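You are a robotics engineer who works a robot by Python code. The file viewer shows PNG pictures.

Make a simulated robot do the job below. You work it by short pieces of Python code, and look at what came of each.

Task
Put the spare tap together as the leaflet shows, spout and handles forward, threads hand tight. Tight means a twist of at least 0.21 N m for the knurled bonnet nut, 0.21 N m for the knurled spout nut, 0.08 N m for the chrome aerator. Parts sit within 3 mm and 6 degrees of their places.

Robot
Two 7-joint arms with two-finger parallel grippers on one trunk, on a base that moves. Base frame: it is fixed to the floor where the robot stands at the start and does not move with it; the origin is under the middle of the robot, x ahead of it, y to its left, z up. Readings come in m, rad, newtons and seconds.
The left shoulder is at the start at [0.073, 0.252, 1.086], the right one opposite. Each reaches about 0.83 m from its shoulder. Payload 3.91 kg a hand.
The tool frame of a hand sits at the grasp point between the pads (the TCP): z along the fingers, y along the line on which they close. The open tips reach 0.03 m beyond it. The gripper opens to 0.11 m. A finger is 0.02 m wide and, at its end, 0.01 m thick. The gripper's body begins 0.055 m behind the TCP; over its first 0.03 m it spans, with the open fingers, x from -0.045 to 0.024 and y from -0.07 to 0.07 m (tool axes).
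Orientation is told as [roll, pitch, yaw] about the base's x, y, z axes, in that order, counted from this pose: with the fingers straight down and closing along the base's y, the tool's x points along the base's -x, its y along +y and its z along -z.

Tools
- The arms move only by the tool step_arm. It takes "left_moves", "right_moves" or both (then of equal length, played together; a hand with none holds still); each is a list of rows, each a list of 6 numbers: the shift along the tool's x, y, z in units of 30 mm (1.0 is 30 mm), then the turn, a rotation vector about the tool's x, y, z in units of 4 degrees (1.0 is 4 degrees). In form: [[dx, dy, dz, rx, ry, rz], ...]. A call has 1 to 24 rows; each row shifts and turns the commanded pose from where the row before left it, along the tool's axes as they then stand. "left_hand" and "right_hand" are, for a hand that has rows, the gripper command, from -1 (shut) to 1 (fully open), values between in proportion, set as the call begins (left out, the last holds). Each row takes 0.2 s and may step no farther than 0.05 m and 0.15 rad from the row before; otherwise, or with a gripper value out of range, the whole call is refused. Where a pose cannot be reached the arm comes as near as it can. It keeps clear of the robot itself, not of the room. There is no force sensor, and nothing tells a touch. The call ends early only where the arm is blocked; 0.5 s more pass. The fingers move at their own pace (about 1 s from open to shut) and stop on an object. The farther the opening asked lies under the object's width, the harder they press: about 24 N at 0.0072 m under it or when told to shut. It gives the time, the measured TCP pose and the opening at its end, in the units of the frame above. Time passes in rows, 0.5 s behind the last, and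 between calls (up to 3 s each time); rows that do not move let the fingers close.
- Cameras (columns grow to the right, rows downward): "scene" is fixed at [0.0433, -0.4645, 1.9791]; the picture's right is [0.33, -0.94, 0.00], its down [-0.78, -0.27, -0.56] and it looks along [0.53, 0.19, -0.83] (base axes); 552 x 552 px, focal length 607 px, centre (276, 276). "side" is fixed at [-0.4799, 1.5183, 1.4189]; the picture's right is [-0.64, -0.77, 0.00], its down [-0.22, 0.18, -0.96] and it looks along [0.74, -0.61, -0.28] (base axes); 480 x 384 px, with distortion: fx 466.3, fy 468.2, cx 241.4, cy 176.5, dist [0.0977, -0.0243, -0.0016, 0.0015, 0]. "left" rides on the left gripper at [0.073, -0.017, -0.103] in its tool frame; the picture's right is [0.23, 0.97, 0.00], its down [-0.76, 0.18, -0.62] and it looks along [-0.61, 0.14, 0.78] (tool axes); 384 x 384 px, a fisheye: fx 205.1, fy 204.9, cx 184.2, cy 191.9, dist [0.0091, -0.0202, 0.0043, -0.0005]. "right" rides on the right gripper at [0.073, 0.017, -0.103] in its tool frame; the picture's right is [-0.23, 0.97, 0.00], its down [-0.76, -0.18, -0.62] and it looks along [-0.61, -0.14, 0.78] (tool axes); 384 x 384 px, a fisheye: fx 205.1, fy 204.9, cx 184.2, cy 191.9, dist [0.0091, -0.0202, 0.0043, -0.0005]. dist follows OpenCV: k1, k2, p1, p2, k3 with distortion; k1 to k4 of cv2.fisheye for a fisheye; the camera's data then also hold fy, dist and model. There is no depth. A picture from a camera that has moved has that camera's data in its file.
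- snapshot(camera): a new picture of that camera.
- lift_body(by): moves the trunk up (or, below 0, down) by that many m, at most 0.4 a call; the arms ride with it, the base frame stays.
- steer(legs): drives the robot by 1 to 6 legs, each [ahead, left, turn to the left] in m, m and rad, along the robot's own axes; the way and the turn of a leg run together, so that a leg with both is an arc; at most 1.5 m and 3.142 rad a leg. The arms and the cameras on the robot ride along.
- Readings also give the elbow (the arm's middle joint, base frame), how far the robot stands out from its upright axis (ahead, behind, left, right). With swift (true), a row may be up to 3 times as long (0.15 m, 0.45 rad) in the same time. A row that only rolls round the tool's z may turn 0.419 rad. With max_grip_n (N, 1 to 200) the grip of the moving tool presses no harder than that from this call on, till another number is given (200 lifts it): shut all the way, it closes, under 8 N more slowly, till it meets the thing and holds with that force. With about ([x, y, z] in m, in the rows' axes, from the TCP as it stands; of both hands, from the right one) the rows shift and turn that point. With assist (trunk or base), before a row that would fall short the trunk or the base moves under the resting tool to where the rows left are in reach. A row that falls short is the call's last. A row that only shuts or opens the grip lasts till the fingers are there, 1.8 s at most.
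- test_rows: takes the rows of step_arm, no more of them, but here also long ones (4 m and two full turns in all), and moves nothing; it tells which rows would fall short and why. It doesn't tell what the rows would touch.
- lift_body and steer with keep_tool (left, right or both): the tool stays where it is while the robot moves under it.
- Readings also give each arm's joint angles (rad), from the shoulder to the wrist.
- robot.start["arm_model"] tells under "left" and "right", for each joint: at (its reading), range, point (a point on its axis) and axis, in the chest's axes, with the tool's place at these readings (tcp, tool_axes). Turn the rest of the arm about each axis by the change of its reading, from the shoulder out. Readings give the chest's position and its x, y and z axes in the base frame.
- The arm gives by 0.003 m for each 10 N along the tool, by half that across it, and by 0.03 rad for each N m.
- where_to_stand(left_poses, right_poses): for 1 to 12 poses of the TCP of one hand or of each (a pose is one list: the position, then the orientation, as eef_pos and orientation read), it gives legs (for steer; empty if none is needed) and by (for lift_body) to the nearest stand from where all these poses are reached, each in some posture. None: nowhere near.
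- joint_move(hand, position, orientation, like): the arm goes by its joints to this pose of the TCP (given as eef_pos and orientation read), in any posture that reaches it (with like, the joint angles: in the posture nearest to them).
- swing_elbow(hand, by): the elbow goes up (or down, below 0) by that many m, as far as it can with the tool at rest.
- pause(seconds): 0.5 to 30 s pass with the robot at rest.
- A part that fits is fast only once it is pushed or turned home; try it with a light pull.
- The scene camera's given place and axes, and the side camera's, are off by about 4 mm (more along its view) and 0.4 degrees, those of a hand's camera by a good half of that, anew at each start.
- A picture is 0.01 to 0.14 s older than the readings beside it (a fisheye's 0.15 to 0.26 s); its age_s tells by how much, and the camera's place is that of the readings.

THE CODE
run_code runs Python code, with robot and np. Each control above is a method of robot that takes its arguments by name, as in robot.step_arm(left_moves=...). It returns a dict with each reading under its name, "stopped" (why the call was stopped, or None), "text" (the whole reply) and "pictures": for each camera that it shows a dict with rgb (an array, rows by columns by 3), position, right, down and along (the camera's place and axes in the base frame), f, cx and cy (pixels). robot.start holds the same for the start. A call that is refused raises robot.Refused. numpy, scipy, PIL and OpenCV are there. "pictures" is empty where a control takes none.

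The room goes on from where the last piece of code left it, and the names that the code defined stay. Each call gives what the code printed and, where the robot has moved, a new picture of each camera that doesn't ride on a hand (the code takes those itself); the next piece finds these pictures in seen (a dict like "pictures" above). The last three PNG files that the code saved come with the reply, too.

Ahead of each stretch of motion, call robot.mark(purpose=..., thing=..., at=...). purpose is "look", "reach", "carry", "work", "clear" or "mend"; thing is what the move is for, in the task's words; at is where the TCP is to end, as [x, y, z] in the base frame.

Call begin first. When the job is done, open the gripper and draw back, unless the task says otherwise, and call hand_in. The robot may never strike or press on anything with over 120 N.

Request:
begin()

```text
The code runs in /workdir/runs/start0.
t: 0.0
left_eef_pos: [0.4299, 0.0342, 1.1751]
left_orientation: [0.001, 0.001, 0.001]
left_width: 0.1101
left_joint angles: [2.51, 0.236, -1.211, 1.527, 1.983, -2.011, 1.459]
left_elbow: [0.3724, 0.302, 1.2235]
right_eef_pos: [0.3144, -0.298, 1.1071]
right_orientation: [0.0, 0.0, -0.002]
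right_width: 0.1102
right_joint angles: [0.567, 2.196, 0.51, 2.279, 2.374, -1.51, 0.843]
right_elbow: [0.0925, -0.5134, 1.2937]
trunk travel left (down, up): [-0.35, 0.164]
robot x, y, heading: [-0.001, 0.0016, 0.003]
stands out: [0.48, 0.306, 0.374, 0.593]
chest position: [0.0548, 0.0008, 1.0952]
chest axes: [[0.8595, 0.0, -0.5112], [0.0, 1.0, 0.0], [0.5112, 0.0, 0.8595]]
at 0 s; pictures: scene, side
```

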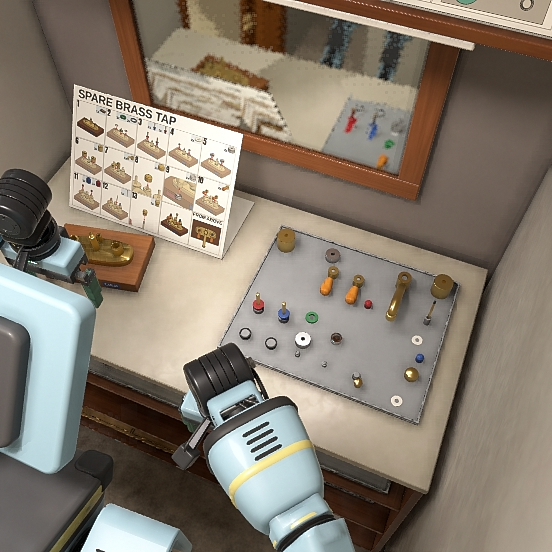

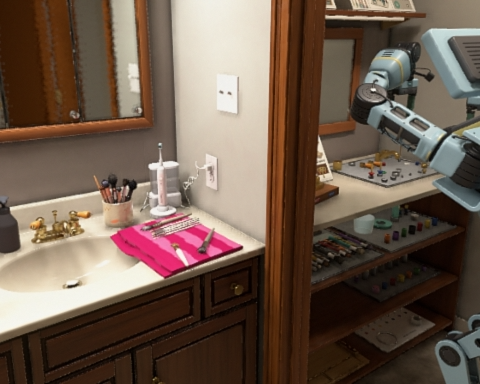

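```python
from PIL import Image
import cv2
print(robot.start.keys())
print({k:v for k,v in robot.start.items() if k not in('pictures','text')})
P={}
for c in ['scene','left','right']:
    r=robot.snapshot(camera=c)
    p=r['pictures'][c]; P[c]=p
    print(c,{k:v for k,v in p.items() if k!='rgb'})
def save(img,name,scale=1,box=None):
    im=Image.fromarray(img)
    if box: im=im.crop(box)
    im=im.resize((int(im.width*scale),int(im.height*scale)),Image.LANCZOS)
    im.save(name)
save(P['scene']['rgb'],'a.png',5,(60,75,260,275))
save(P['left']['rgb'],'b.png',2.5)
save(P['right']['rgb'],'c.png',2.5)
```

```text
dict_keys(['stopped', 'text', 't', 'left_eef_pos', 'left_orientation', 'left_width', 'left_joint angles', 'left_elbow', 'right_eef_pos', 'right_orientation', 'right_width', 'right_joint angles', 'right_elbow', 'trunk travel left (down, up)', 'robot x, y, heading', 'stands out', 'chest position', 'chest axes', 'pictures', 'arm_model'])
{'stopped': None, 't': 0.0, 'left_eef_pos': [0.4299, 0.0342, 1.1751], 'left_orientation': [0.001, 0.001, 0.001], 'left_width': 0.1101, 'left_joint angles': [2.51, 0.236, -1.211, 1.527, 1.983, -2.011, 1.459], 'left_elbow': [0.3724, 0.302, 1.2235], 'right_eef_pos': [0.3144, -0.298, 1.1071], 'right_orientation': [0.0, 0.0, -0.002], 'right_width': 0.1102, 'right_joint angles': [0.567, 2.196, 0.51, 2.279, 2.374, -1.51, 0.843], 'right_elbow': [0.0925, -0.5134, 1.2937], 'trunk travel left (down, up)': [-0.35, 0.164], 'robot x, y, heading': [-0.001, 0.0016, 0.003], 'stands out': [0.48, 0.306, 0.374, 0.593], 'chest position': [0.0548, 0.0008, 1.0952], 'chest axes': [[0.8595, 0.0, -0.5112], [0.0, 1.0, 0.0], [0.5112, 0.0, 0.8595]], 'arm_model': {'left': {'at': [2.50996, 0.23492, -1.21143, 1.52734, 1.98339, -2.0101, 1.4584], 'range': [[-1.15192,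 2.96706], [-0.40143, 2.56563], [-2.56563, 2.56563], [0.03491, 2.51327], [-2.86234, 2.86234], [-2.00713, 2.00713], [-3.00197, 3.00197]], 'point': [[0.02, 0.182, 0.0], [0.02, 0.252, 0.0], [0.0773, 0.2752, 0.0784], [0.2064, 0.3022, 0.2727], [0.2111, 0.2219, 0.3368], [0.1839, 0.034, 0.424], [0.212, 0.0341, 0.3767]], 'axis': [[0.0, -1.0, 0.0], [-0.8071, 0.0, 0.5904], [-0.5742, -0.2328, -0.7849], [0.8039, -0.3421, -0.4866], [0.1301, 0.8994, -0.4174], [-0.854, -0.1122, -0.508], [-0.5112, -0.0001, 0.8595]], 'slides': [False, False, False, False, False, False, False], 'tcp': [0.281, 0.0341, 0.2607], 'tool_axes': [[-0.8595, 0.0, -0.5112], [-0.0001, 1.0, 0.0001], [0.5112, 0.0001, -0.8595]]}, 'right': {'at': [0.56671, 2.19632, 0.51016, 2.27923, 2.37382, -1.51006, 0.84334], 'range': [[-1.15192, 2.96706], [-0.40143, 2.56563], [-2.56563, 2.56563], [0.03491, 2.51327], [-2.86234, 2.86234], [-2.00713, 2.00713], [-3.00197, 3.00197]], 'point': [[0.02, -0.182, 0.0], [0.02, -0.252, 0.0], [-0.0114, -0.3329, 0.0493], [-0.0689, -0.5132, 0.1885], [-0.0067, -0.4529, 0.2437], [0.1192, -0.2974, 0.3039], [0.1473, -0.2974, 0.2566]], 'axis': [[0.0, -1.0, 0.0], [-0.8437, 0.0, -0.5369], [-0.3144, -0.8106, 0.494], [-0.7918, 0.511, 0.3346], [0.6022, 0.7446, 0.288], [0.6405, -0.666, 0.3824], [0.5122, -0.0005, -0.8589]], 'slides': [False, False, False, False, False, False, False], 'tcp': [0.2165, -0.2975, 0.1407], 'tool_axes': [[-0.8589, 0.0013, -0.5122], [0.0013, 1.0, 0.0002], [0.5122, -0.0005, -0.8589]]}}}
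scene {'position': array([ 0.0433, -0.4645,  1.9791]), 'right': array([ 0.3314, -0.9435,  0.    ]), 'down': array([-0.7807, -0.2742, -0.5615]), 'along': array([ 0.5297,  0.1861, -0.8275]), 'f': 606.8, 'cx': 276.0, 'cy': 276.0, 'age_s': 0.125}
left {'position': array([0.3588, 0.018 , 1.2799]), 'right': array([-0.2272,  0.9738, -0.0019]), 'down': array([0.7604, 0.1787, 0.6244]), 'along': array([ 0.6084,  0.1404, -0.781 ]), 'f': 205.1, 'cx': 184.2, 'cy': 191.9, 'fy': 204.9, 'dist': array([ 0.0091, -0.0202,  0.0043, -0.0005]), 'model': 'fisheye', 'age_s': 0.197}
right {'position': array([ 0.2406, -0.2805,  1.2092]), 'right': array([ 2.293e-01,  9.734e-01, -1.000e-04]), 'down': array([ 0.7601, -0.179 ,  0.6246]), 'along': array([ 0.608 , -0.1434, -0.7808]), 'f': 205.1, 'cx': 184.2, 'cy': 191.9, 'fy': 204.9, 'dist': array([ 0.0091, -0.0202,  0.0043, -0.0005]), 'model': 'fisheye', 'age_s': 0.207}
at 0 s; pictures: a.png, b.png, c.png
```

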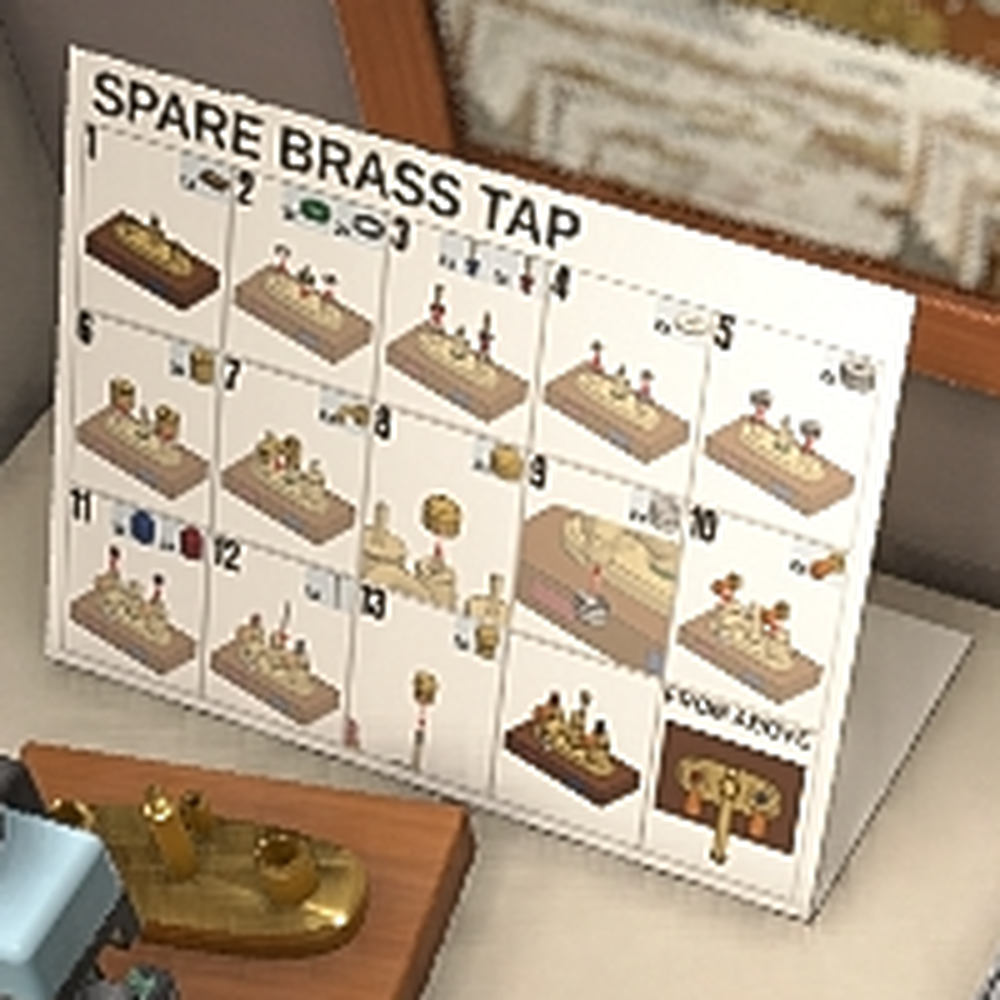

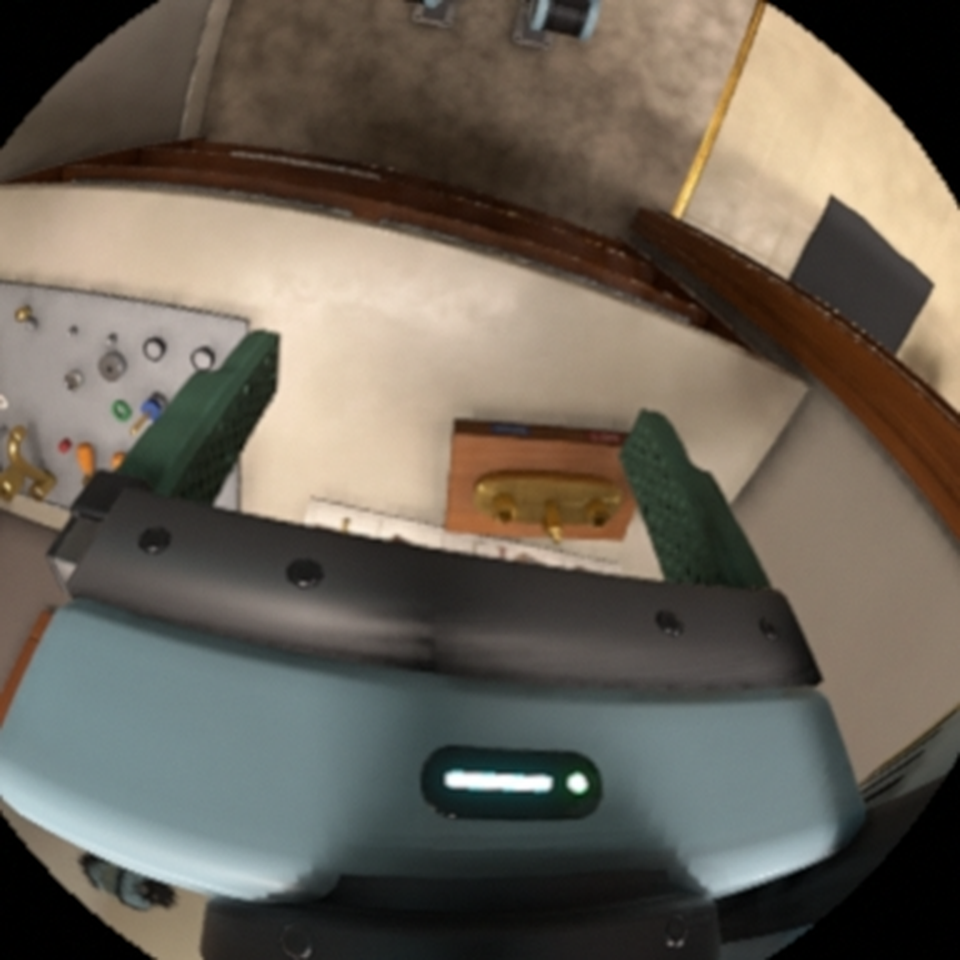

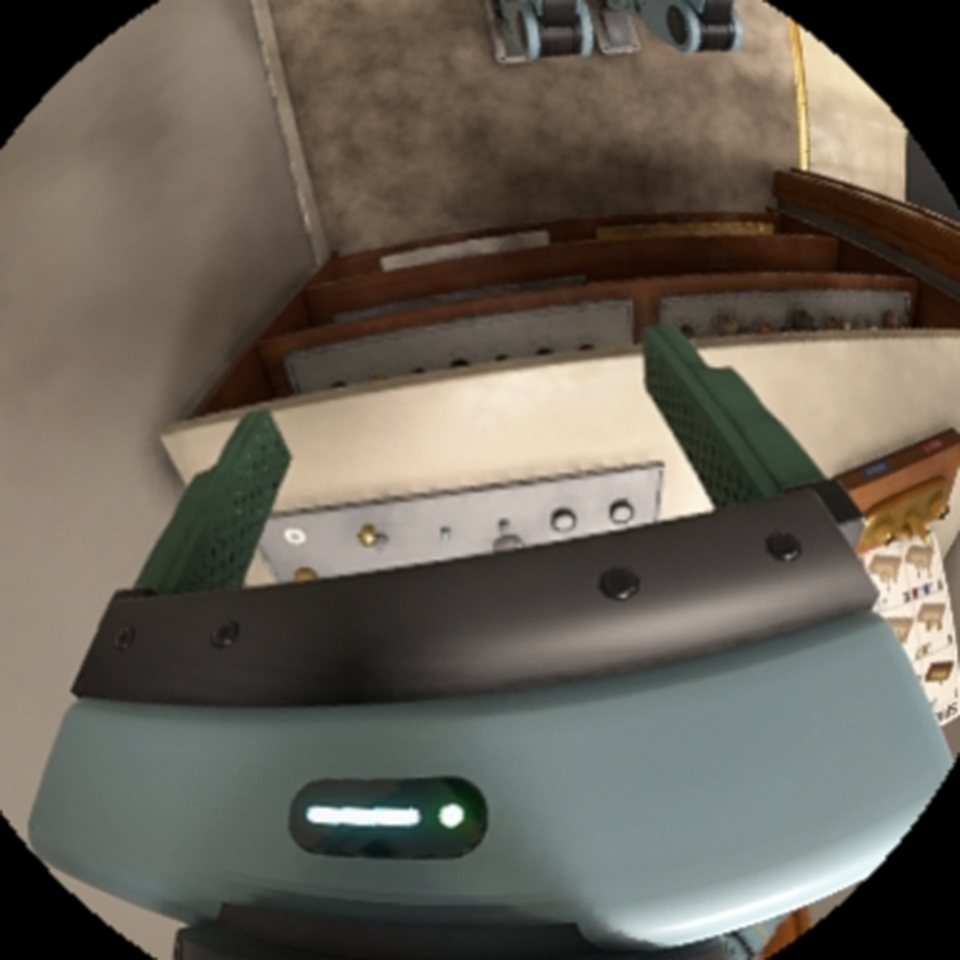

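```python
save(P['scene']['rgb'],'a.png',4.5,(215,210,470,430))
save(P['scene']['rgb'],'b.png',6,(50,200,180,310))
r=robot.snapshot(camera='side');P['side']=r['pictures']['side']
save(P['side']['rgb'],'c.png',6,(300,110,460,230))
```

```text
at 0 s; pictures: a.png, b.png, c.png
```

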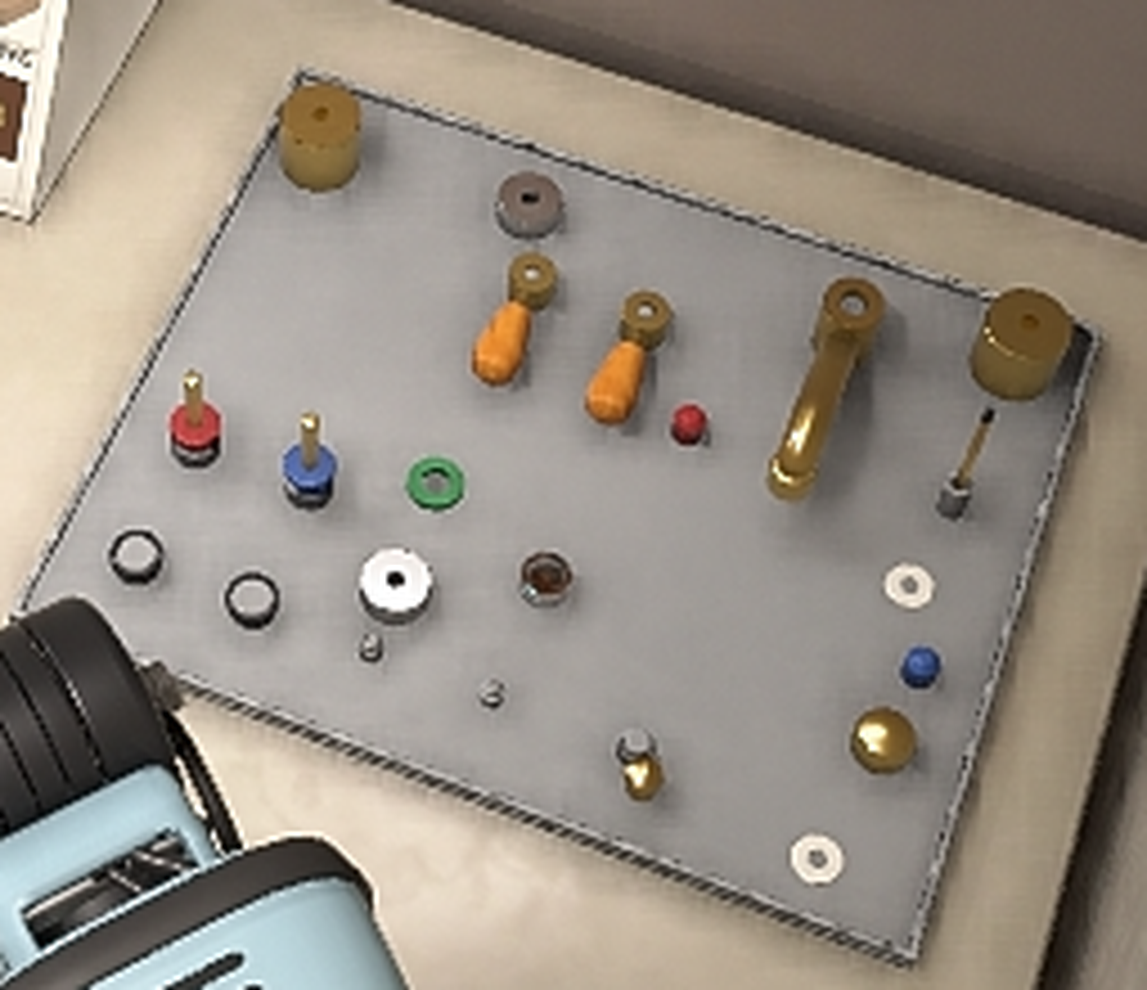

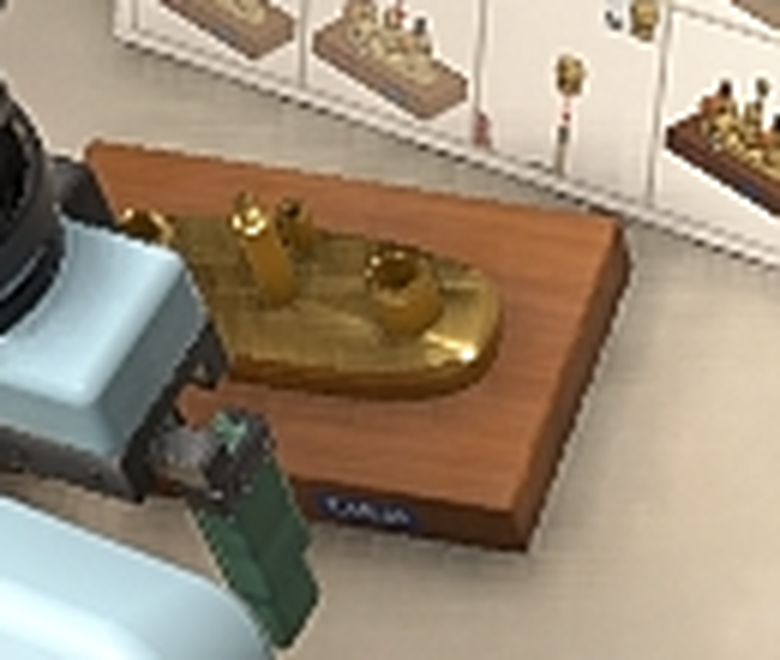

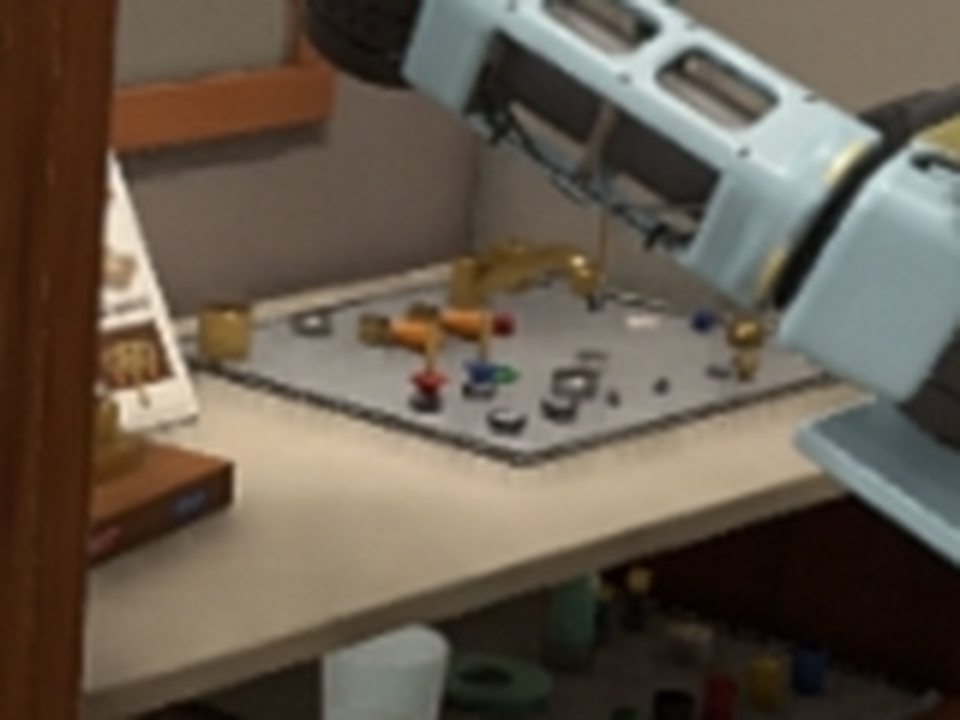

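```python
from scipy.spatial.transform import Rotation as Rot
from scipy.optimize import least_squares
def camR(p): return np.stack([p['right'],p['down'],p['along']],1)
def Kof(p): return np.array([[p['f'],0,p['cx']],[0,p.get('fy',p['f']),p['cy']],[0,0,1.]])
def proj(p,X):
    X=np.atleast_2d(np.array(X,float)); c=(X-p['position'])@camR(p)
    if p.get('model')=='fisheye':
        r=np.hypot(c[:,0],c[:,1]); th=np.arctan2(r,c[:,2]); k=p['dist']
        td=th*(1+k[0]*th**2+k[1]*th**4+k[2]*th**6+k[3]*th**8)
        s=td/np.maximum(r,1e-12)
        return np.stack([p['f']*c[:,0]*s+p['cx'],p['fy']*c[:,1]*s+p['cy']],1)
    if 'dist' in p:
        return cv2.projectPoints(c,np.zeros(3),np.zeros(3),Kof(p),np.array(p['dist'],float))[0][:,0]
    return np.stack([p['f']*c[:,0]/c[:,2]+p['cx'],p['f']*c[:,1]/c[:,2]+p['cy']],1)
def ray(p,uv):
    u,v=uv
    x=(u-p['cx'])/p['f']; y=(v-p['cy'])/p.get('fy',p['f'])
    if p.get('model')=='fisheye':
        td=np.hypot(x,y); th=td;k=p['dist']
        for _ in range(20): th=td/(1+k[0]*th**2+k[1]*th**4+k[2]*th**6+k[3]*th**8)
        d=np.array([x/max(td,1e-12)*np.sin(th),y/max(td,1e-12)*np.sin(th),np.cos(th)])
    elif 'dist' in p:
        q=cv2.undistortPoints(np.array([[[u,v]]],float),Kof(p),np.array(p['dist'],float))[0,0]; d=np.array([q[0],q[1],1])
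    else: d=np.array([x,y,1])
    d=camR(p)@d
    return d/np.linalg.norm(d)
def onz(p,uv,z):
    d=ray(p,uv); return p['position']+d*(z-p['position'][2])/d[2]
def tri(obs):
    A=np.zeros((3,3));b=np.zeros(3)
    for p,uv in obs:
        d=ray(p,uv);M=np.eye(3)-np.outer(d,d);A+=M;b+=M@p['position']
    X=np.linalg.solve(A,b)
    f=lambda X:np.concatenate([proj(p,X)[0]-np.array(uv) for p,uv in obs])
    X=least_squares(f,X).x
    return X,np.round(f(X),1)
np.set_printoptions(precision=4,suppress=True,linewidth=160)
S=lambda x,y:(215+x/4.5-.5,210+y/4.5-.5)
H=lambda x,y:(x/2.5-.5,y/2.5-.5)
D=lambda x,y:(300+x/6-.5,110+y/6-.5)
print(tri([(P['scene'],S(136,557)),(P['right'],H(621,512)),(P['left'],H(203,358)),(P['side'],D(507,420))]))
print(tri([(P['scene'],S(252,600)),(P['right'],H(563,521)),(P['left'],H(154,349)),(P['side'],D(560,407))]))
print(tri([(P['scene'],S(817,859)),(P['right'],H(294,536))]))
print(tri([(P['scene'],S(436,483)),(P['left'],H(121,410)),(P['side'],D(505,375))]))
B=lambda x,y:(50+x/6-.5,200+y/6-.5)
print('block corner',tri([(P['scene'],B(513,513)),(P['left'],H(454,432)),(P['side'],D(232,462))]))
print('cold socket',tri([(P['scene'],B(392,268)),(P['left'],H(505,516))]))
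print('post',tri([(P['scene'],B(250,212)),(P['left'],H(556,535))]))
```

```text
(array([ 0.6128, -0.196 ,  0.8338]), array([1.1, 1. , 1.7, 0.6, 0.4, 1.2, 1.6, 1.1]))
(array([ 0.6096, -0.2562,  0.8343]), array([1.3, 0.9, 2. , 0.5, 0.4, 1. , 1.6, 0.7]))
(array([ 0.5658, -0.5347,  0.8409]), array([0.4, 1.7, 1.7, 1.7]))
(array([ 0.7002, -0.3157,  0.8312]), array([0. , 0.8, 0.4, 1.3, 0.5, 0. ]))
block corner (array([0.6385, 0.0762, 0.8507]), array([0.3, 0.3, 0.7, 1.7, 1.9, 1.3]))
cold socket (array([0.6929, 0.1423, 0.9003]), array([0.6, 1.3, 0.8, 1.5]))
post (array([0.6884, 0.1935, 0.9193]), array([0.7, 0.9, 0.8, 1. ]))
at 0 s; pictures: none, as the robot has not moved
```

```python
S=lambda x,y:(215+x/4.5,210+y/4.5)
H=lambda x,y:(x/2.5,y/2.5)
D=lambda x,y:(300+x/6,110+y/6)
B=lambda x,y:(50+x/6,200+y/6)
L=lambda x,y:(60+x/5,75+y/5)
sc=P['scene']
print('feet',onz(P['right'],H(500,62),0),onz(P['right'],H(635,52),0),onz(P['left'],H(420,25),0),onz(P['left'],H(545,45),0))
print('table edge',onz(sc,(428,492),.825),onz(sc,(95,357),.825),onz(P['right'],H(160,435),.825),onz(P['left'],H(808,378),.825),onz(P['left'],H(400,205),.825))
print('table back',onz(sc,(487,269),.825),onz(sc,(260,197),.825))
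print('leaflet bottom',onz(sc,L(45,655),.825),onz(sc,L(812,920),.825),onz(sc,L(975,637),.825))
print('mat',[onz(sc,S(*q),.83) for q in [(12,615),(910,965),(1103,335),(300,70)]])
print('doorframe',tri([(P['left'],H(637,210)),(P['right'],H(775,172))]))
parts=dict(ring1=(136,557),ring2=(252,600),green=(436,483),redc=(195,452),bluec=(309,495),nut1=(395,590),nut2=(530,210),aer=(546,583),s1=(370,650),s2=(492,697),disc=(635,745),knob=(643,785),w1=(817,859),w2=(909,585),bcap=(921,670),rcap=(688,428),dome=(883,748),rod=(953,508),sl1=(320,160),sl2=(1018,365),h1=(532,287),h2=(645,323),spout=(845,335),spouttip=(790,490))
for k,v in parts.items(): print(k,onz(sc,S(*v),.833))
# rectify leaflet, averaged frames
fr=[robot.snapshot(camera='scene')['pictures']['scene']['rgb'].astype(float) for _ in range(6)]
print([np.abs(f-fr[0]).mean() for f in fr])
avg=np.mean(fr,0)
src=np.float32([L(72,45),L(915,297),L(812,920),L(45,655)])-.5
dst=np.float32([[0,0],[1500,0],[1500,1100],[0,1100]])
w=cv2.warpPerspective(avg,cv2.getPerspectiveTransform(src,dst),(1500,1100),flags=cv2.INTER_LANCZOS4)
Image.fromarray(np.clip(w,0,255).astype(np.uint8)).save('a.png')
```

```text
feet [ 0.0895 -0.1585  0.    ] [0.0984 0.1464 0.    ] [ 0.1035 -0.1374  0.    ] [0.0845 0.1477 0.    ]
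table edge [ 0.4194 -0.6306  0.825 ] [0.461  0.0866 0.825 ] [ 0.4139 -0.633   0.825 ] [0.4759 0.4545 0.825 ] [ 0.4315 -0.0191  0.825 ]
table back [ 0.9625 -0.6596  0.825 ] [ 0.9958 -0.0871  0.825 ]
leaflet bottom [0.81  0.352 0.825] [ 0.7859 -0.0705  0.825 ] [ 0.9748 -0.0815  0.825 ]
mat [array([ 0.567 , -0.1494,  0.83  ]), array([ 0.5385, -0.5843,  0.83  ]), array([ 0.8954, -0.6075,  0.83  ]), array([ 0.9229, -0.17  ,  0.83  ])]
doorframe (array([ 0.4158,  0.4866, -0.0144]), array([ 0.5, -0.5, -0.3,  0.7]))
ring1 [ 0.6138 -0.1941  0.833 ]
ring2 [ 0.6105 -0.254   0.833 ]
green [ 0.7001 -0.3167  0.833 ]
redc [ 0.6778 -0.2004  0.833 ]
bluec [ 0.6733 -0.2608  0.833 ]
nut1 [ 0.6379 -0.316   0.833 ]
nut2 [ 0.8723 -0.3137  0.833 ]
aer [ 0.6651 -0.3823  0.833 ]
s1 [ 0.604  -0.3147  0.833 ]
s2 [ 0.5998 -0.3753  0.833 ]
disc [ 0.5983 -0.4439  0.833 ]
knob [ 0.5805 -0.4524  0.833 ]
w1 [ 0.5718 -0.5347  0.833 ]
w2 [ 0.721  -0.5447  0.833 ]
bcap [ 0.679  -0.5592  0.833 ]
rcap [ 0.7709 -0.4242  0.833 ]
dome [ 0.6344 -0.551   0.833 ]
rod [ 0.7694 -0.556   0.833 ]
sl1 [ 0.8669 -0.2005  0.833 ]
sl2 [ 0.8612 -0.5702  0.833 ]
h1 [ 0.8261 -0.3282  0.833 ]
h2 [ 0.8239 -0.3882  0.833 ]
spout [ 0.8502 -0.4849  0.833 ]
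spouttip [ 0.7531 -0.4796  0.833 ]
[np.float64(0.0), np.float64(0.8077270618917595), np.float64(0.8062020846460828), np.float64(0.8040272964363229), np.float64(0.8073037002030385), np.float64(0.8058914006161171)]
at 0 s; pictures: a.png
```

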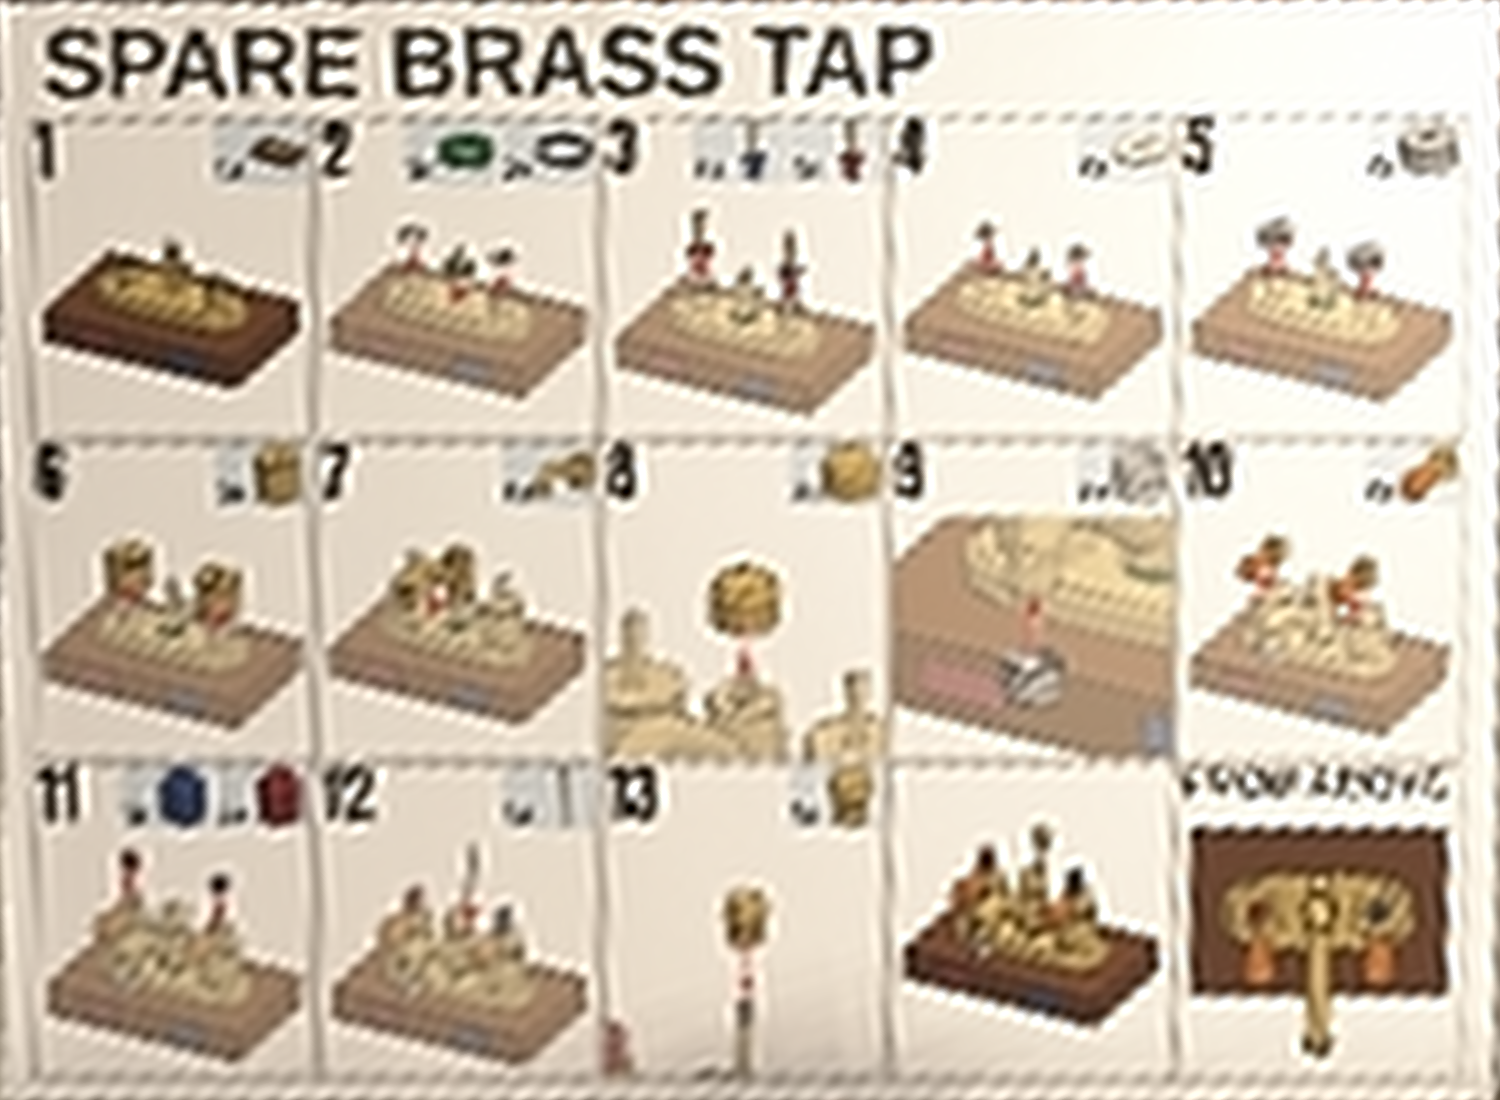

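```python
sd=P['side']
def onplane(p,uv,n,c):
    d=ray(p,uv);n=np.array(n,float);return p['position']+d*(c-n@p['position'])/(n@d)
print('shelf corner',onplane(sd,(425,14),[0,1,0],-.65),'lamp',onplane(sd,(405,20),[0,1,0],-.5))
print('mirror frame corner',tri([(sc,(417,200)),(sd,(356,130))]))
save(sd['rgb'],'a.png',3,(240,0,480,384))
AM=robot.start['arm_model']
def fk(side,q,full=False):
    m=AM[side];T=np.eye(4);pts=[];axs=[]
    for i in range(7):
        a=np.array(m['axis'][i]);a=a/np.linalg.norm(a);p=np.array(m['point'][i])
        pts.append(T[:3,:3]@p+T[:3,3]);axs.append(T[:3,:3]@a)
        R=Rot.from_rotvec(a*(q[i]-m['at'][i])).as_matrix();Ti=np.eye(4);Ti[:3,:3]=R;Ti[:3,3]=p-R@p;T=T@Ti
    pos=T[:3,:3]@np.array(m['tcp'])+T[:3,3];R=T[:3,:3]@np.array(m['tool_axes']).T
    return (pos,R,np.array(pts),np.array(axs)) if full else (pos,R)
R0=np.diag([-1.,1,-1])
def oriR(o): return Rot.from_euler('xyz',o).as_matrix()@R0
def Rori(R): return Rot.from_matrix(R@R0.T).as_euler('xyz')
st=robot.start
C=np.array(st['chest axes']).T;cp=np.array(st['chest position'])
for s in ['left','right']:
    p,R=fk(s,st[s+'_joint angles']);print(C@p+cp,Rori(C@R))
    print(np.round(fk(s,np.zeros(7),True)[2],3),np.round(fk(s,np.zeros(7),True)[3],3),fk(s,np.zeros(7))[0])
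poses=[[.872,-.314,.865,0,0,0],[.861,-.57,.87,0,0,0],[.70,.245,.93,0,0,0.5],[.572,-.535,.862,0,0,0],[.61,-.194,.862,0,0,0],[.70,.245,1.02,0,0,0.5]]
r=robot.where_to_stand(right_poses=poses);print(r['text'])
```

```text
shelf corner [ 0.7858 -0.65    1.5158] lamp [ 0.7909 -0.5     1.4888]
mirror frame corner (array([ 0.9822, -0.4631,  0.9695]), array([ 0. ,  0.2, -0.4, -0.4]))
[0.4299 0.0355 1.1759] [ 0.0001 -0.0003  0.0019]
[[ 0.02   0.182  0.   ]
 [ 0.02   0.252  0.   ]
 [ 0.02   0.252 -0.1  ]
 [ 0.05   0.252 -0.333]
 [ 0.02   0.252 -0.431]
 [ 0.02   0.252 -0.64 ]
 [ 0.02   0.252 -0.695]] [[ 0. -1.  0.]
 [ 1.  0.  0.]
 [-0. -0.  1.]
 [ 0. -1. -0.]
 [ 0. -0.  1.]
 [ 0. -1. -0.]
 [ 0. -0.  1.]] [ 0.0198  0.2519 -0.83  ]
[ 0.3128 -0.2967  1.1055] [ 0.0001 -0.0013 -0.0012]
[[ 0.02  -0.182  0.   ]
 [ 0.02  -0.252  0.   ]
 [ 0.02  -0.252 -0.1  ]
 [ 0.05  -0.252 -0.333]
 [ 0.02  -0.252 -0.431]
 [ 0.02  -0.252 -0.64 ]
 [ 0.02  -0.252 -0.695]] [[ 0. -1.  0.]
 [-1.  0. -0.]
 [-0. -0. -1.]
 [-0. -1.  0.]
 [-0. -0. -1.]
 [-0. -1.  0.]
 [-0. -0. -1.]] [ 0.0201 -0.2521 -0.83  ]
legs: [[0.15, -0.15, 0.0], [0.0, 0.0, 1.047]]
by: 0.1
at 0 s; pictures: scene, side, a.png
```

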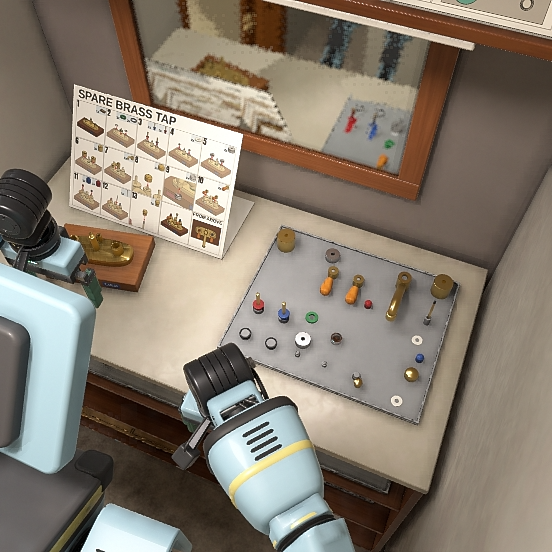

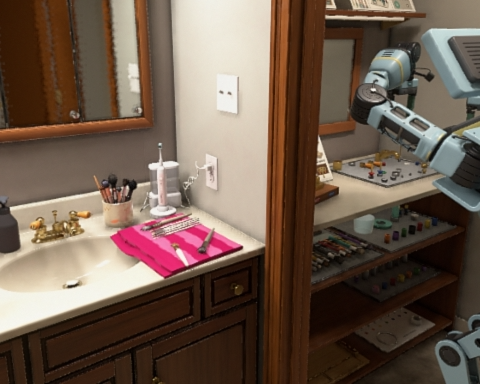

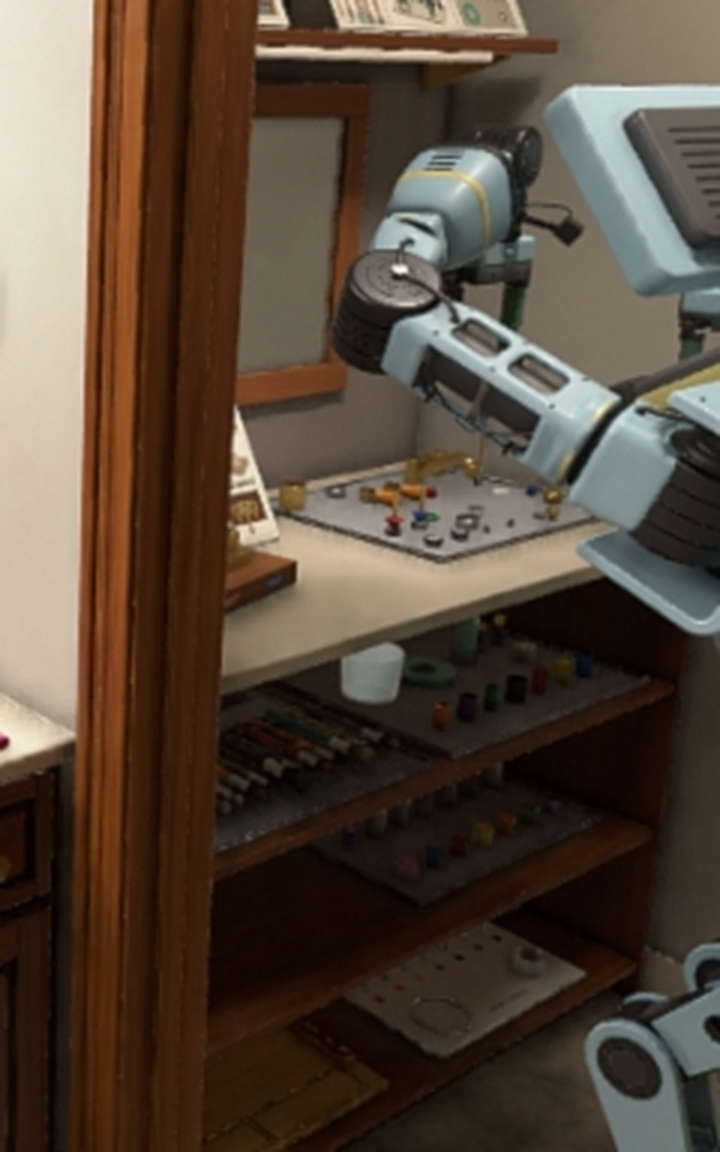

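```python
print('left knee',tri([(P['right'],H(705,25)),(P['left'],H(565,12))]), onplane(sd,(240+585/3,1055/3),[0,1,0],.17), onplane(sd,(240+630/3,1060/3),[0,1,0],.17))
print('head front',onplane(sd,(240+548/3,110/3),[0,1,0],.12),'shoulder plate',onplane(sd,(240+578/3,550/3),[0,1,0],.25),onplane(sd,(240+700/3,635/3),[0,1,0],.3))
print('shelf fronts',onplane(sd,(240+672/3,690/3),[0,1,0],-.61),onplane(sd,(240+652/3,835/3),[0,1,0],-.61),onplane(sd,(240+635/3,968/3),[0,1,0],-.61))
def chest_for(bx,by,h,C0=C,cp0=cp):
    Rz=Rot.from_euler('z',h).as_matrix()
    return Rz@C0, Rz@np.array([cp0[0],0,cp0[2]])+np.array([bx,by,0])
def ik(side,pos,R,Cc,cpp,q0,w=0.0,iters=80,marg=0.05):
    rg=np.array(AM[side]['range']);q=np.array(q0,float)
    pt=Cc.T@(np.array(pos)-cpp);Rt=Cc.T@R
    for _ in range(iters):
        p,Rr,pts,ax=fk(side,q,True)
        e=np.r_[pt-p,0.3*Rot.from_matrix(Rt@Rr.T).as_rotvec()]
        if np.linalg.norm(e)<1e-4: break
        J=np.vstack([np.cross(ax,p-pts).T,0.3*ax.T])
        for _2 in range(3):
            dq=J.T@np.linalg.solve(J@J.T+1e-4*np.eye(6),e)
            blk=((q<=rg[:,0]+marg+1e-6)&(dq<0))|((q>=rg[:,1]-marg-1e-6)&(dq>0))
            if not blk.any():break
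            J[:,blk]=0
        dq*=min(1,0.3/max(np.abs(dq).max(),1e-9))
        q=np.clip(q+dq,rg[:,0]+marg,rg[:,1]-marg)
    p,Rr,pts,ax=fk(side,q,True)
    return q,np.linalg.norm(e),(pts@Cc.T+cpp)
T={'nut2':[.872,-.314,.865],'sl2':[.861,-.57,.87],'hot':[.70,.245,.92],'hotup':[.70,.245,1.03],'w1':[.572,-.535,.862],'ring1':[.61,-.194,.862],'spout':[.85,-.485,.87]}
q0=np.array([1.2,0.8,0.3,1.0,1.8,-1.3,0.5])
import itertools,time
t0=time.time()
for bx,by,h in [(.22,0,0),(.25,.05,0),(.25,.1,0),(.22,.0,.3),(.22,.05,.3),(.25,.0,.3),(.25,.03,.2),(.2,0,.45),(.22,-.03,.45),(.2,-.05,.6)]:
    Cc,cpp=chest_for(bx,by,h);out=[]
    for k,v in T.items():
        q,e,pts=ik('right',v,oriR([0,0,0.3]),Cc,cpp,q0)
        out.append(f"{k}:{e*1000:.0f}/{np.linalg.norm(pts[5]-pts[1]):.3f}")
    print(bx,by,h,out)
print(time.time()-t0)
```

```text
left knee (array([0.1033, 0.1206, 0.4224]), array([-0.2,  0.6,  0.3, -0.5])) [0.1495 0.17   0.4281] [0.1027 0.17   0.4498]
head front [0.3348 0.12   1.4173] shoulder plate [0.1766 0.25   1.0128] [0.0348 0.3    0.9789]
shelf fronts [ 0.4482 -0.61    0.5506] [ 0.449  -0.61    0.3001] [ 0.4493 -0.61    0.0579]
0.22 0 0 ['nut2:0/0.584', 'sl2:11/0.640', 'hot:79/0.601', 'hotup:99/0.610', 'w1:0/0.400', 'ring1:0/0.325', 'spout:0/0.605']
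0.25 0.05 0 ['nut2:0/0.562', 'sl2:12/0.639', 'hot:4/0.581', 'hotup:22/0.594', 'w1:0/0.418', 'ring1:0/0.290', 'spout:0/0.600']
0.25 0.1 0 ['nut2:0/0.574', 'sl2:43/0.639', 'hot:0/0.549', 'hotup:0/0.565', 'w1:0/0.459', 'ring1:0/0.293', 'spout:0/0.625']
0.22 0.0 0.3 ['nut2:0/0.518', 'sl2:0/0.609', 'hot:0/0.574', 'hotup:0/0.589', 'w1:0/0.380', 'ring1:17/0.271', 'spout:0/0.555']
0.22 0.05 0.3 ['nut2:0/0.530', 'sl2:0/0.639', 'hot:0/0.535', 'hotup:0/0.551', 'w1:0/0.422', 'ring1:17/0.271', 'spout:0/0.581']
0.25 0.0 0.3 ['nut2:0/0.489', 'sl2:0/0.585', 'hot:0/0.557', 'hotup:0/0.573', 'w1:0/0.364', 'ring1:42/0.271', 'spout:0/0.529']
0.25 0.03 0.2 ['nut2:0/0.514', 'sl2:0/0.613', 'hot:0/0.556', 'hotup:0/0.572', 'w1:0/0.390', 'ring1:24/0.271', 'spout:0/0.557']
0.2 0 0.45 ['nut2:0/0.512', 'sl2:0/0.614', 'hot:0/0.548', 'hotup:0/0.564', 'w1:0/0.394', 'ring1:28/0.271', 'spout:0/0.557']
0.22 -0.03 0.45 ['nut2:0/0.487', 'sl2:0/0.580', 'hot:0/0.562', 'hotup:0/0.577', 'w1:0/0.358', 'ring1:43/0.271', 'spout:0/0.525']
0.2 -0.05 0.6 ['nut2:0/0.481', 'sl2:0/0.580', 'hot:0/0.551', 'hotup:0/0.567', 'w1:0/0.362', 'ring1:49/0.271', 'spout:0/0.523']
2.152231454849243
at 0 s; pictures: none, as the robot has not moved
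```

```python
def toolR(az,el,top=True):
    # tool z at azimuth az, elevation el (deg); camera on top (tool x up) or below
    a,e=np.radians([az,el]);z=np.array([np.cos(e)*np.cos(a),np.cos(e)*np.sin(a),np.sin(e)])
    x=np.array([-np.sin(e)*np.cos(a),-np.sin(e)*np.sin(a),np.cos(e)])*(1 if top else -1)
    return np.stack([x,np.cross(z,x),z],1)
CAMOFF={'left':np.array([.073,-.017,-.103]),'right':np.array([.073,.017,-.103])}
# leaflet plane from its rectangle
b0=onz(sc,L(45,655),.826);b1=onz(sc,L(812,920),.826);ex=(b1-b0)/np.linalg.norm(b1-b0);nh=np.array([-ex[1],ex[0],0])
f=lambda v:np.r_[proj(sc,b0+v[0]*nh+[0,0,v[1]])[0]-L(72,45),proj(sc,b1+v[0]*nh+[0,0,v[1]])[0]-L(915,297)]
v=least_squares(f,[.1,.28]);print('leaflet top offset',v.x,v.fun,nh)
Rl=toolR(-3,-12);pl=np.array([.68,.19,1.09])-Rl@CAMOFF['left'];print(pl,Rori(Rl))
rng=np.random.default_rng(0);rg=np.array(AM['left']['range']);qs=np.array(st['left_joint angles'])
sols=[]
for i in range(60):
    q,e,pts=ik('left',pl,Rl,C,cp,rng.uniform(rg[:,0],rg[:,1]) if i else qs)
    if e<1e-3: sols.append((np.abs(q-qs).max(),q,pts[3]))
for s in sorted(sols,key=lambda s:s[0])[:30]: print(round(s[0],2),np.round(s[1],2),np.round(s[2],3))
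```

```text
leaflet top offset [0.1499 0.2593] [-0.594   0.2802  0.9189 -0.1359] [ 0.9984 -0.0571  0.    ]
[0.7646 0.1685 0.9972] [0.     1.3614 3.0892]
2.15 [ 1.31 -0.31  0.14  1.47 -0.16 -0.86  2.95] [0.315 0.157 0.877]
2.15 [ 1.31 -0.31  0.14  1.47 -0.16 -0.86  2.95] [0.315 0.157 0.877]
2.15 [ 1.31 -0.31  0.14  1.47 -0.16 -0.86  2.95] [0.315 0.157 0.877]
2.15 [ 1.31 -0.31  0.14  1.47 -0.16 -0.86  2.95] [0.315 0.156 0.878]
2.15 [ 1.31 -0.31  0.15  1.47 -0.16 -0.86  2.94] [0.315 0.154 0.878]
2.15 [ 1.31 -0.32  0.15  1.47 -0.17 -0.86  2.93] [0.315 0.153 0.879]
2.15 [ 1.31 -0.32  0.16  1.47 -0.17 -0.86  2.93] [0.315 0.152 0.879]
2.15 [ 1.31 -0.34  0.18  1.47 -0.17 -0.85  2.9 ] [0.314 0.147 0.881]
2.15 [ 1.32 -0.35  0.19  1.47 -0.17 -0.85  2.89] [0.314 0.145 0.882]
2.15 [ 1.32 -0.35  0.19  1.47 -0.17 -0.85  2.89] [0.314 0.145 0.882]
2.15 [ 1.32 -0.35  0.19  1.47 -0.17 -0.85  2.89] [0.314 0.144 0.882]
2.15 [ 1.32 -0.35  0.2   1.47 -0.17 -0.85  2.89] [0.314 0.144 0.882]
2.93 [ 2.18  0.54 -1.83  1.47  0.18 -0.84 -1.47] [0.372 0.399 1.099]
3.0 [ 2.12  0.55 -1.74  1.47  0.17 -0.85 -1.54] [0.371 0.401 1.084]
3.55 [ 1.68  0.48 -1.05  1.47  0.08 -0.91 -2.09] [0.358 0.383 0.971]
4.04 [ 1.41  0.22 -0.52  1.47 -0.03 -0.92 -2.58] [0.34  0.311 0.894]
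4.36 [ 1.32  0.01 -0.23  1.47 -0.09 -0.9  -2.9 ] [0.328 0.248 0.871]
4.41 [ 1.32 -0.03 -0.19  1.47 -0.1  -0.9  -2.95] [0.326 0.236 0.869]
at 0 s; pictures: none, as the robot has not moved
```

```python
STAND=(.20,.03,.25)
Cc,cpp=chest_for(*STAND)
def family(side,p,R,Cc,cpp,n=60):
    rg=np.array(AM[side]['range']);out=[]
    for i in range(n):
        q,e,pts=ik(side,p,R,Cc,cpp,rng.uniform(rg[:,0],rg[:,1]))
        if e<1e-3 and all(np.abs(q-o[0]).max()>.15 for o in out): out.append((q,pts[3],pts[5]))
    return sorted(out,key=lambda o:o[1][2])
for az in (-25,-38):
    Ro=toolR(az,-8);cam=np.array([.695-.21*np.cos(np.radians(az)),.195-.21*np.sin(np.radians(az)),.98]);po=cam-Ro@CAMOFF['left'];print(az,po)
    for q,e,w in family('left',po,Ro,Cc,cpp): print(np.round(q,2),np.round(e,3),np.round(w,3))
Rl=toolR(-3,-22);pl=np.array([.735,.19,1.095])-Rl@CAMOFF['left'];print('look',pl)
for nm,(a,b) in {'start':(C,cp),'stand':(Cc,cpp)}.items():
    print(nm)
    for q,e,w in family('left',pl,Rl,a,b): print(np.round(q,2),np.round(e,3),np.round(w,3))
```

```text
-25 [0.5807 0.2295 0.8934]
-38 [0.5914 0.2544 0.8934]
[ 0.41  0.19 -0.03  2.37  1.09 -1.04  2.49] [0.182 0.349 0.757] [0.443 0.37  0.92 ]
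[ 0.46 -0.31  0.23  2.37  1.   -1.5   2.21] [0.236 0.202 0.764] [0.443 0.37  0.92 ]
[ 0.46 -0.32  0.24  2.37 -2.14  1.51 -0.94] [0.237 0.2   0.765] [0.443 0.37  0.92 ]
[ 0.42  0.31 -0.09  2.37 -2.05  0.92 -0.58] [0.176 0.386 0.766] [0.443 0.37  0.92 ]
[ 0.54  0.74 -0.38  2.37  0.96 -0.51  2.93] [0.182 0.509 0.832] [0.443 0.37  0.92 ]
[ 0.54  0.75 -0.39  2.37 -2.19  0.5  -0.19] [0.182 0.511 0.834] [0.443 0.37  0.92 ]
[ 0.68  0.92 -0.58  2.37 -2.43  0.35  0.14] [0.198 0.552 0.875] [0.443 0.37  0.92 ]
[ 0.7   0.94 -0.61  2.37  0.66 -0.34 -2.95] [0.2   0.556 0.881] [0.443 0.37  0.92 ]
[ 0.78  1.   -0.72  2.37 -2.67  0.29  0.42] [0.209 0.57  0.9  ] [0.443 0.37  0.92 ]
[ 0.84  1.03 -0.79  2.37 -2.8   0.27  0.57] [0.214 0.577 0.91 ] [0.443 0.37  0.92 ]
[ 0.93  1.07 -0.9   2.37  0.13 -0.26 -2.32] [0.222 0.585 0.926] [0.443 0.37  0.92 ]
[ 1.11  1.12 -1.11  2.37 -0.23 -0.26 -1.92] [0.236 0.597 0.951] [0.443 0.37  0.92 ]
[ 1.18  1.14 -1.19  2.37  2.81  0.27  1.34] [0.24  0.6   0.959] [0.443 0.37  0.92 ]
[ 1.25  1.15 -1.27  2.37 -0.44 -0.29 -1.68] [0.246 0.602 0.968] [0.443 0.37  0.92 ]
[ 1.4   1.16 -1.44  2.37  2.54  0.32  1.65] [0.255 0.607 0.984] [0.443 0.37  0.92 ]
[ 1.4   1.16 -1.44  2.37 -0.6  -0.32 -1.49] [0.256 0.607 0.984] [0.443 0.37  0.92 ]
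[ 1.78  1.15 -1.86  2.37  2.28  0.43  1.98] [0.282 0.612 1.024] [0.443 0.37  0.92 ]
[-1.1   2.05  0.98  2.37 -0.97 -0.53 -0.98] [0.305 0.61  1.057] [0.443 0.37  0.92 ]
[-1.1   2.05  0.98  2.37  2.17  0.53  2.16] [0.305 0.61  1.057] [0.443 0.37  0.92 ]
[ 2.33  0.95 -2.51  2.37 -1.06 -0.73 -0.78] [0.346 0.595 1.107] [0.443 0.37  0.92 ]
[-0.71  2.29  0.49  2.37  2.06  0.83  2.44] [0.368 0.581 1.132] [0.443 0.37  0.92 ]
[-0.63  2.42  0.36  2.37 -1.09 -0.97 -0.61] [0.396 0.558 1.16 ] [0.443 0.37  0.92 ]
[-0.59  2.52  0.29  2.37  2.05  1.06  2.59] [0.413 0.539 1.177] [0.443 0.37  0.92 ]
look [0.8022 0.1695 0.9887]
start
[ 1.5   0.03 -0.3   1.22  0.02 -0.98 -2.88] [0.362 0.255 0.919] [0.626 0.179 1.06 ]
[ 1.49 -0.31  0.24  1.22 -0.24 -0.94  2.95] [0.349 0.157 0.925] [0.626 0.179 1.06 ]
[ 1.71  0.33 -0.9   1.22  0.28 -0.92 -2.4 ] [0.376 0.339 0.977] [0.626 0.179 1.06 ]
[ 1.78  0.38 -1.04  1.22 -2.81  0.9   0.84] [0.378 0.351 0.996] [0.626 0.179 1.06 ]
[ 1.93  0.43 -1.33  1.22  0.43 -0.84 -2.1 ] [0.382 0.366 1.037] [0.626 0.179 1.06 ]
[ 2.47  0.29 -2.36  1.22  0.61 -0.54 -1.32] [0.384 0.327 1.18 ] [0.626 0.179 1.06 ]
[ 2.53  0.22 -2.52  1.22 -2.54  0.48  1.99] [0.382 0.308 1.197] [0.626 0.179 1.06 ]
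stand
[ 1.13 -0.25 -0.46  1.85 -0.18 -1.32 -2.95] [0.426 0.249 0.836] [0.626 0.179 1.06 ]
[ 1.22 -0.11 -0.59  1.85 -0.1  -1.34 -2.77] [0.439 0.297 0.845] [0.626 0.179 1.06 ]
[ 1.4   0.11 -0.83  1.85  0.04 -1.35 -2.45] [0.462 0.373 0.885] [0.626 0.179 1.06 ]
[ 1.69  0.29 -1.17  1.85  0.21 -1.31 -2.09] [0.484 0.435 0.963] [0.626 0.179 1.06 ]
[ 1.87  0.35 -1.37  1.85  0.28 -1.26 -1.9 ] [0.492 0.452 1.013] [0.626 0.179 1.06 ]
[ 2.12  0.36 -1.66  1.85 -2.77  1.18  1.5 ] [0.497 0.458 1.087] [0.626 0.179 1.06 ]
[ 2.16  0.35 -1.71  1.85  0.38 -1.16 -1.59] [0.498 0.457 1.099] [0.626 0.179 1.06 ]
[ 2.61  0.17 -2.23  1.85  0.47 -0.95 -1.06] [0.49  0.397 1.229] [0.626 0.179 1.06 ]
[ 2.76  0.03 -2.42  1.85  0.47 -0.85 -0.81] [0.479 0.35  1.27 ] [0.626 0.179 1.06 ]
[ 2.84 -0.07 -2.52  1.85  0.45 -0.79 -0.65] [0.472 0.319 1.287] [0.626 0.179 1.06 ]
at 0 s; pictures: none, as the robot has not moved
```

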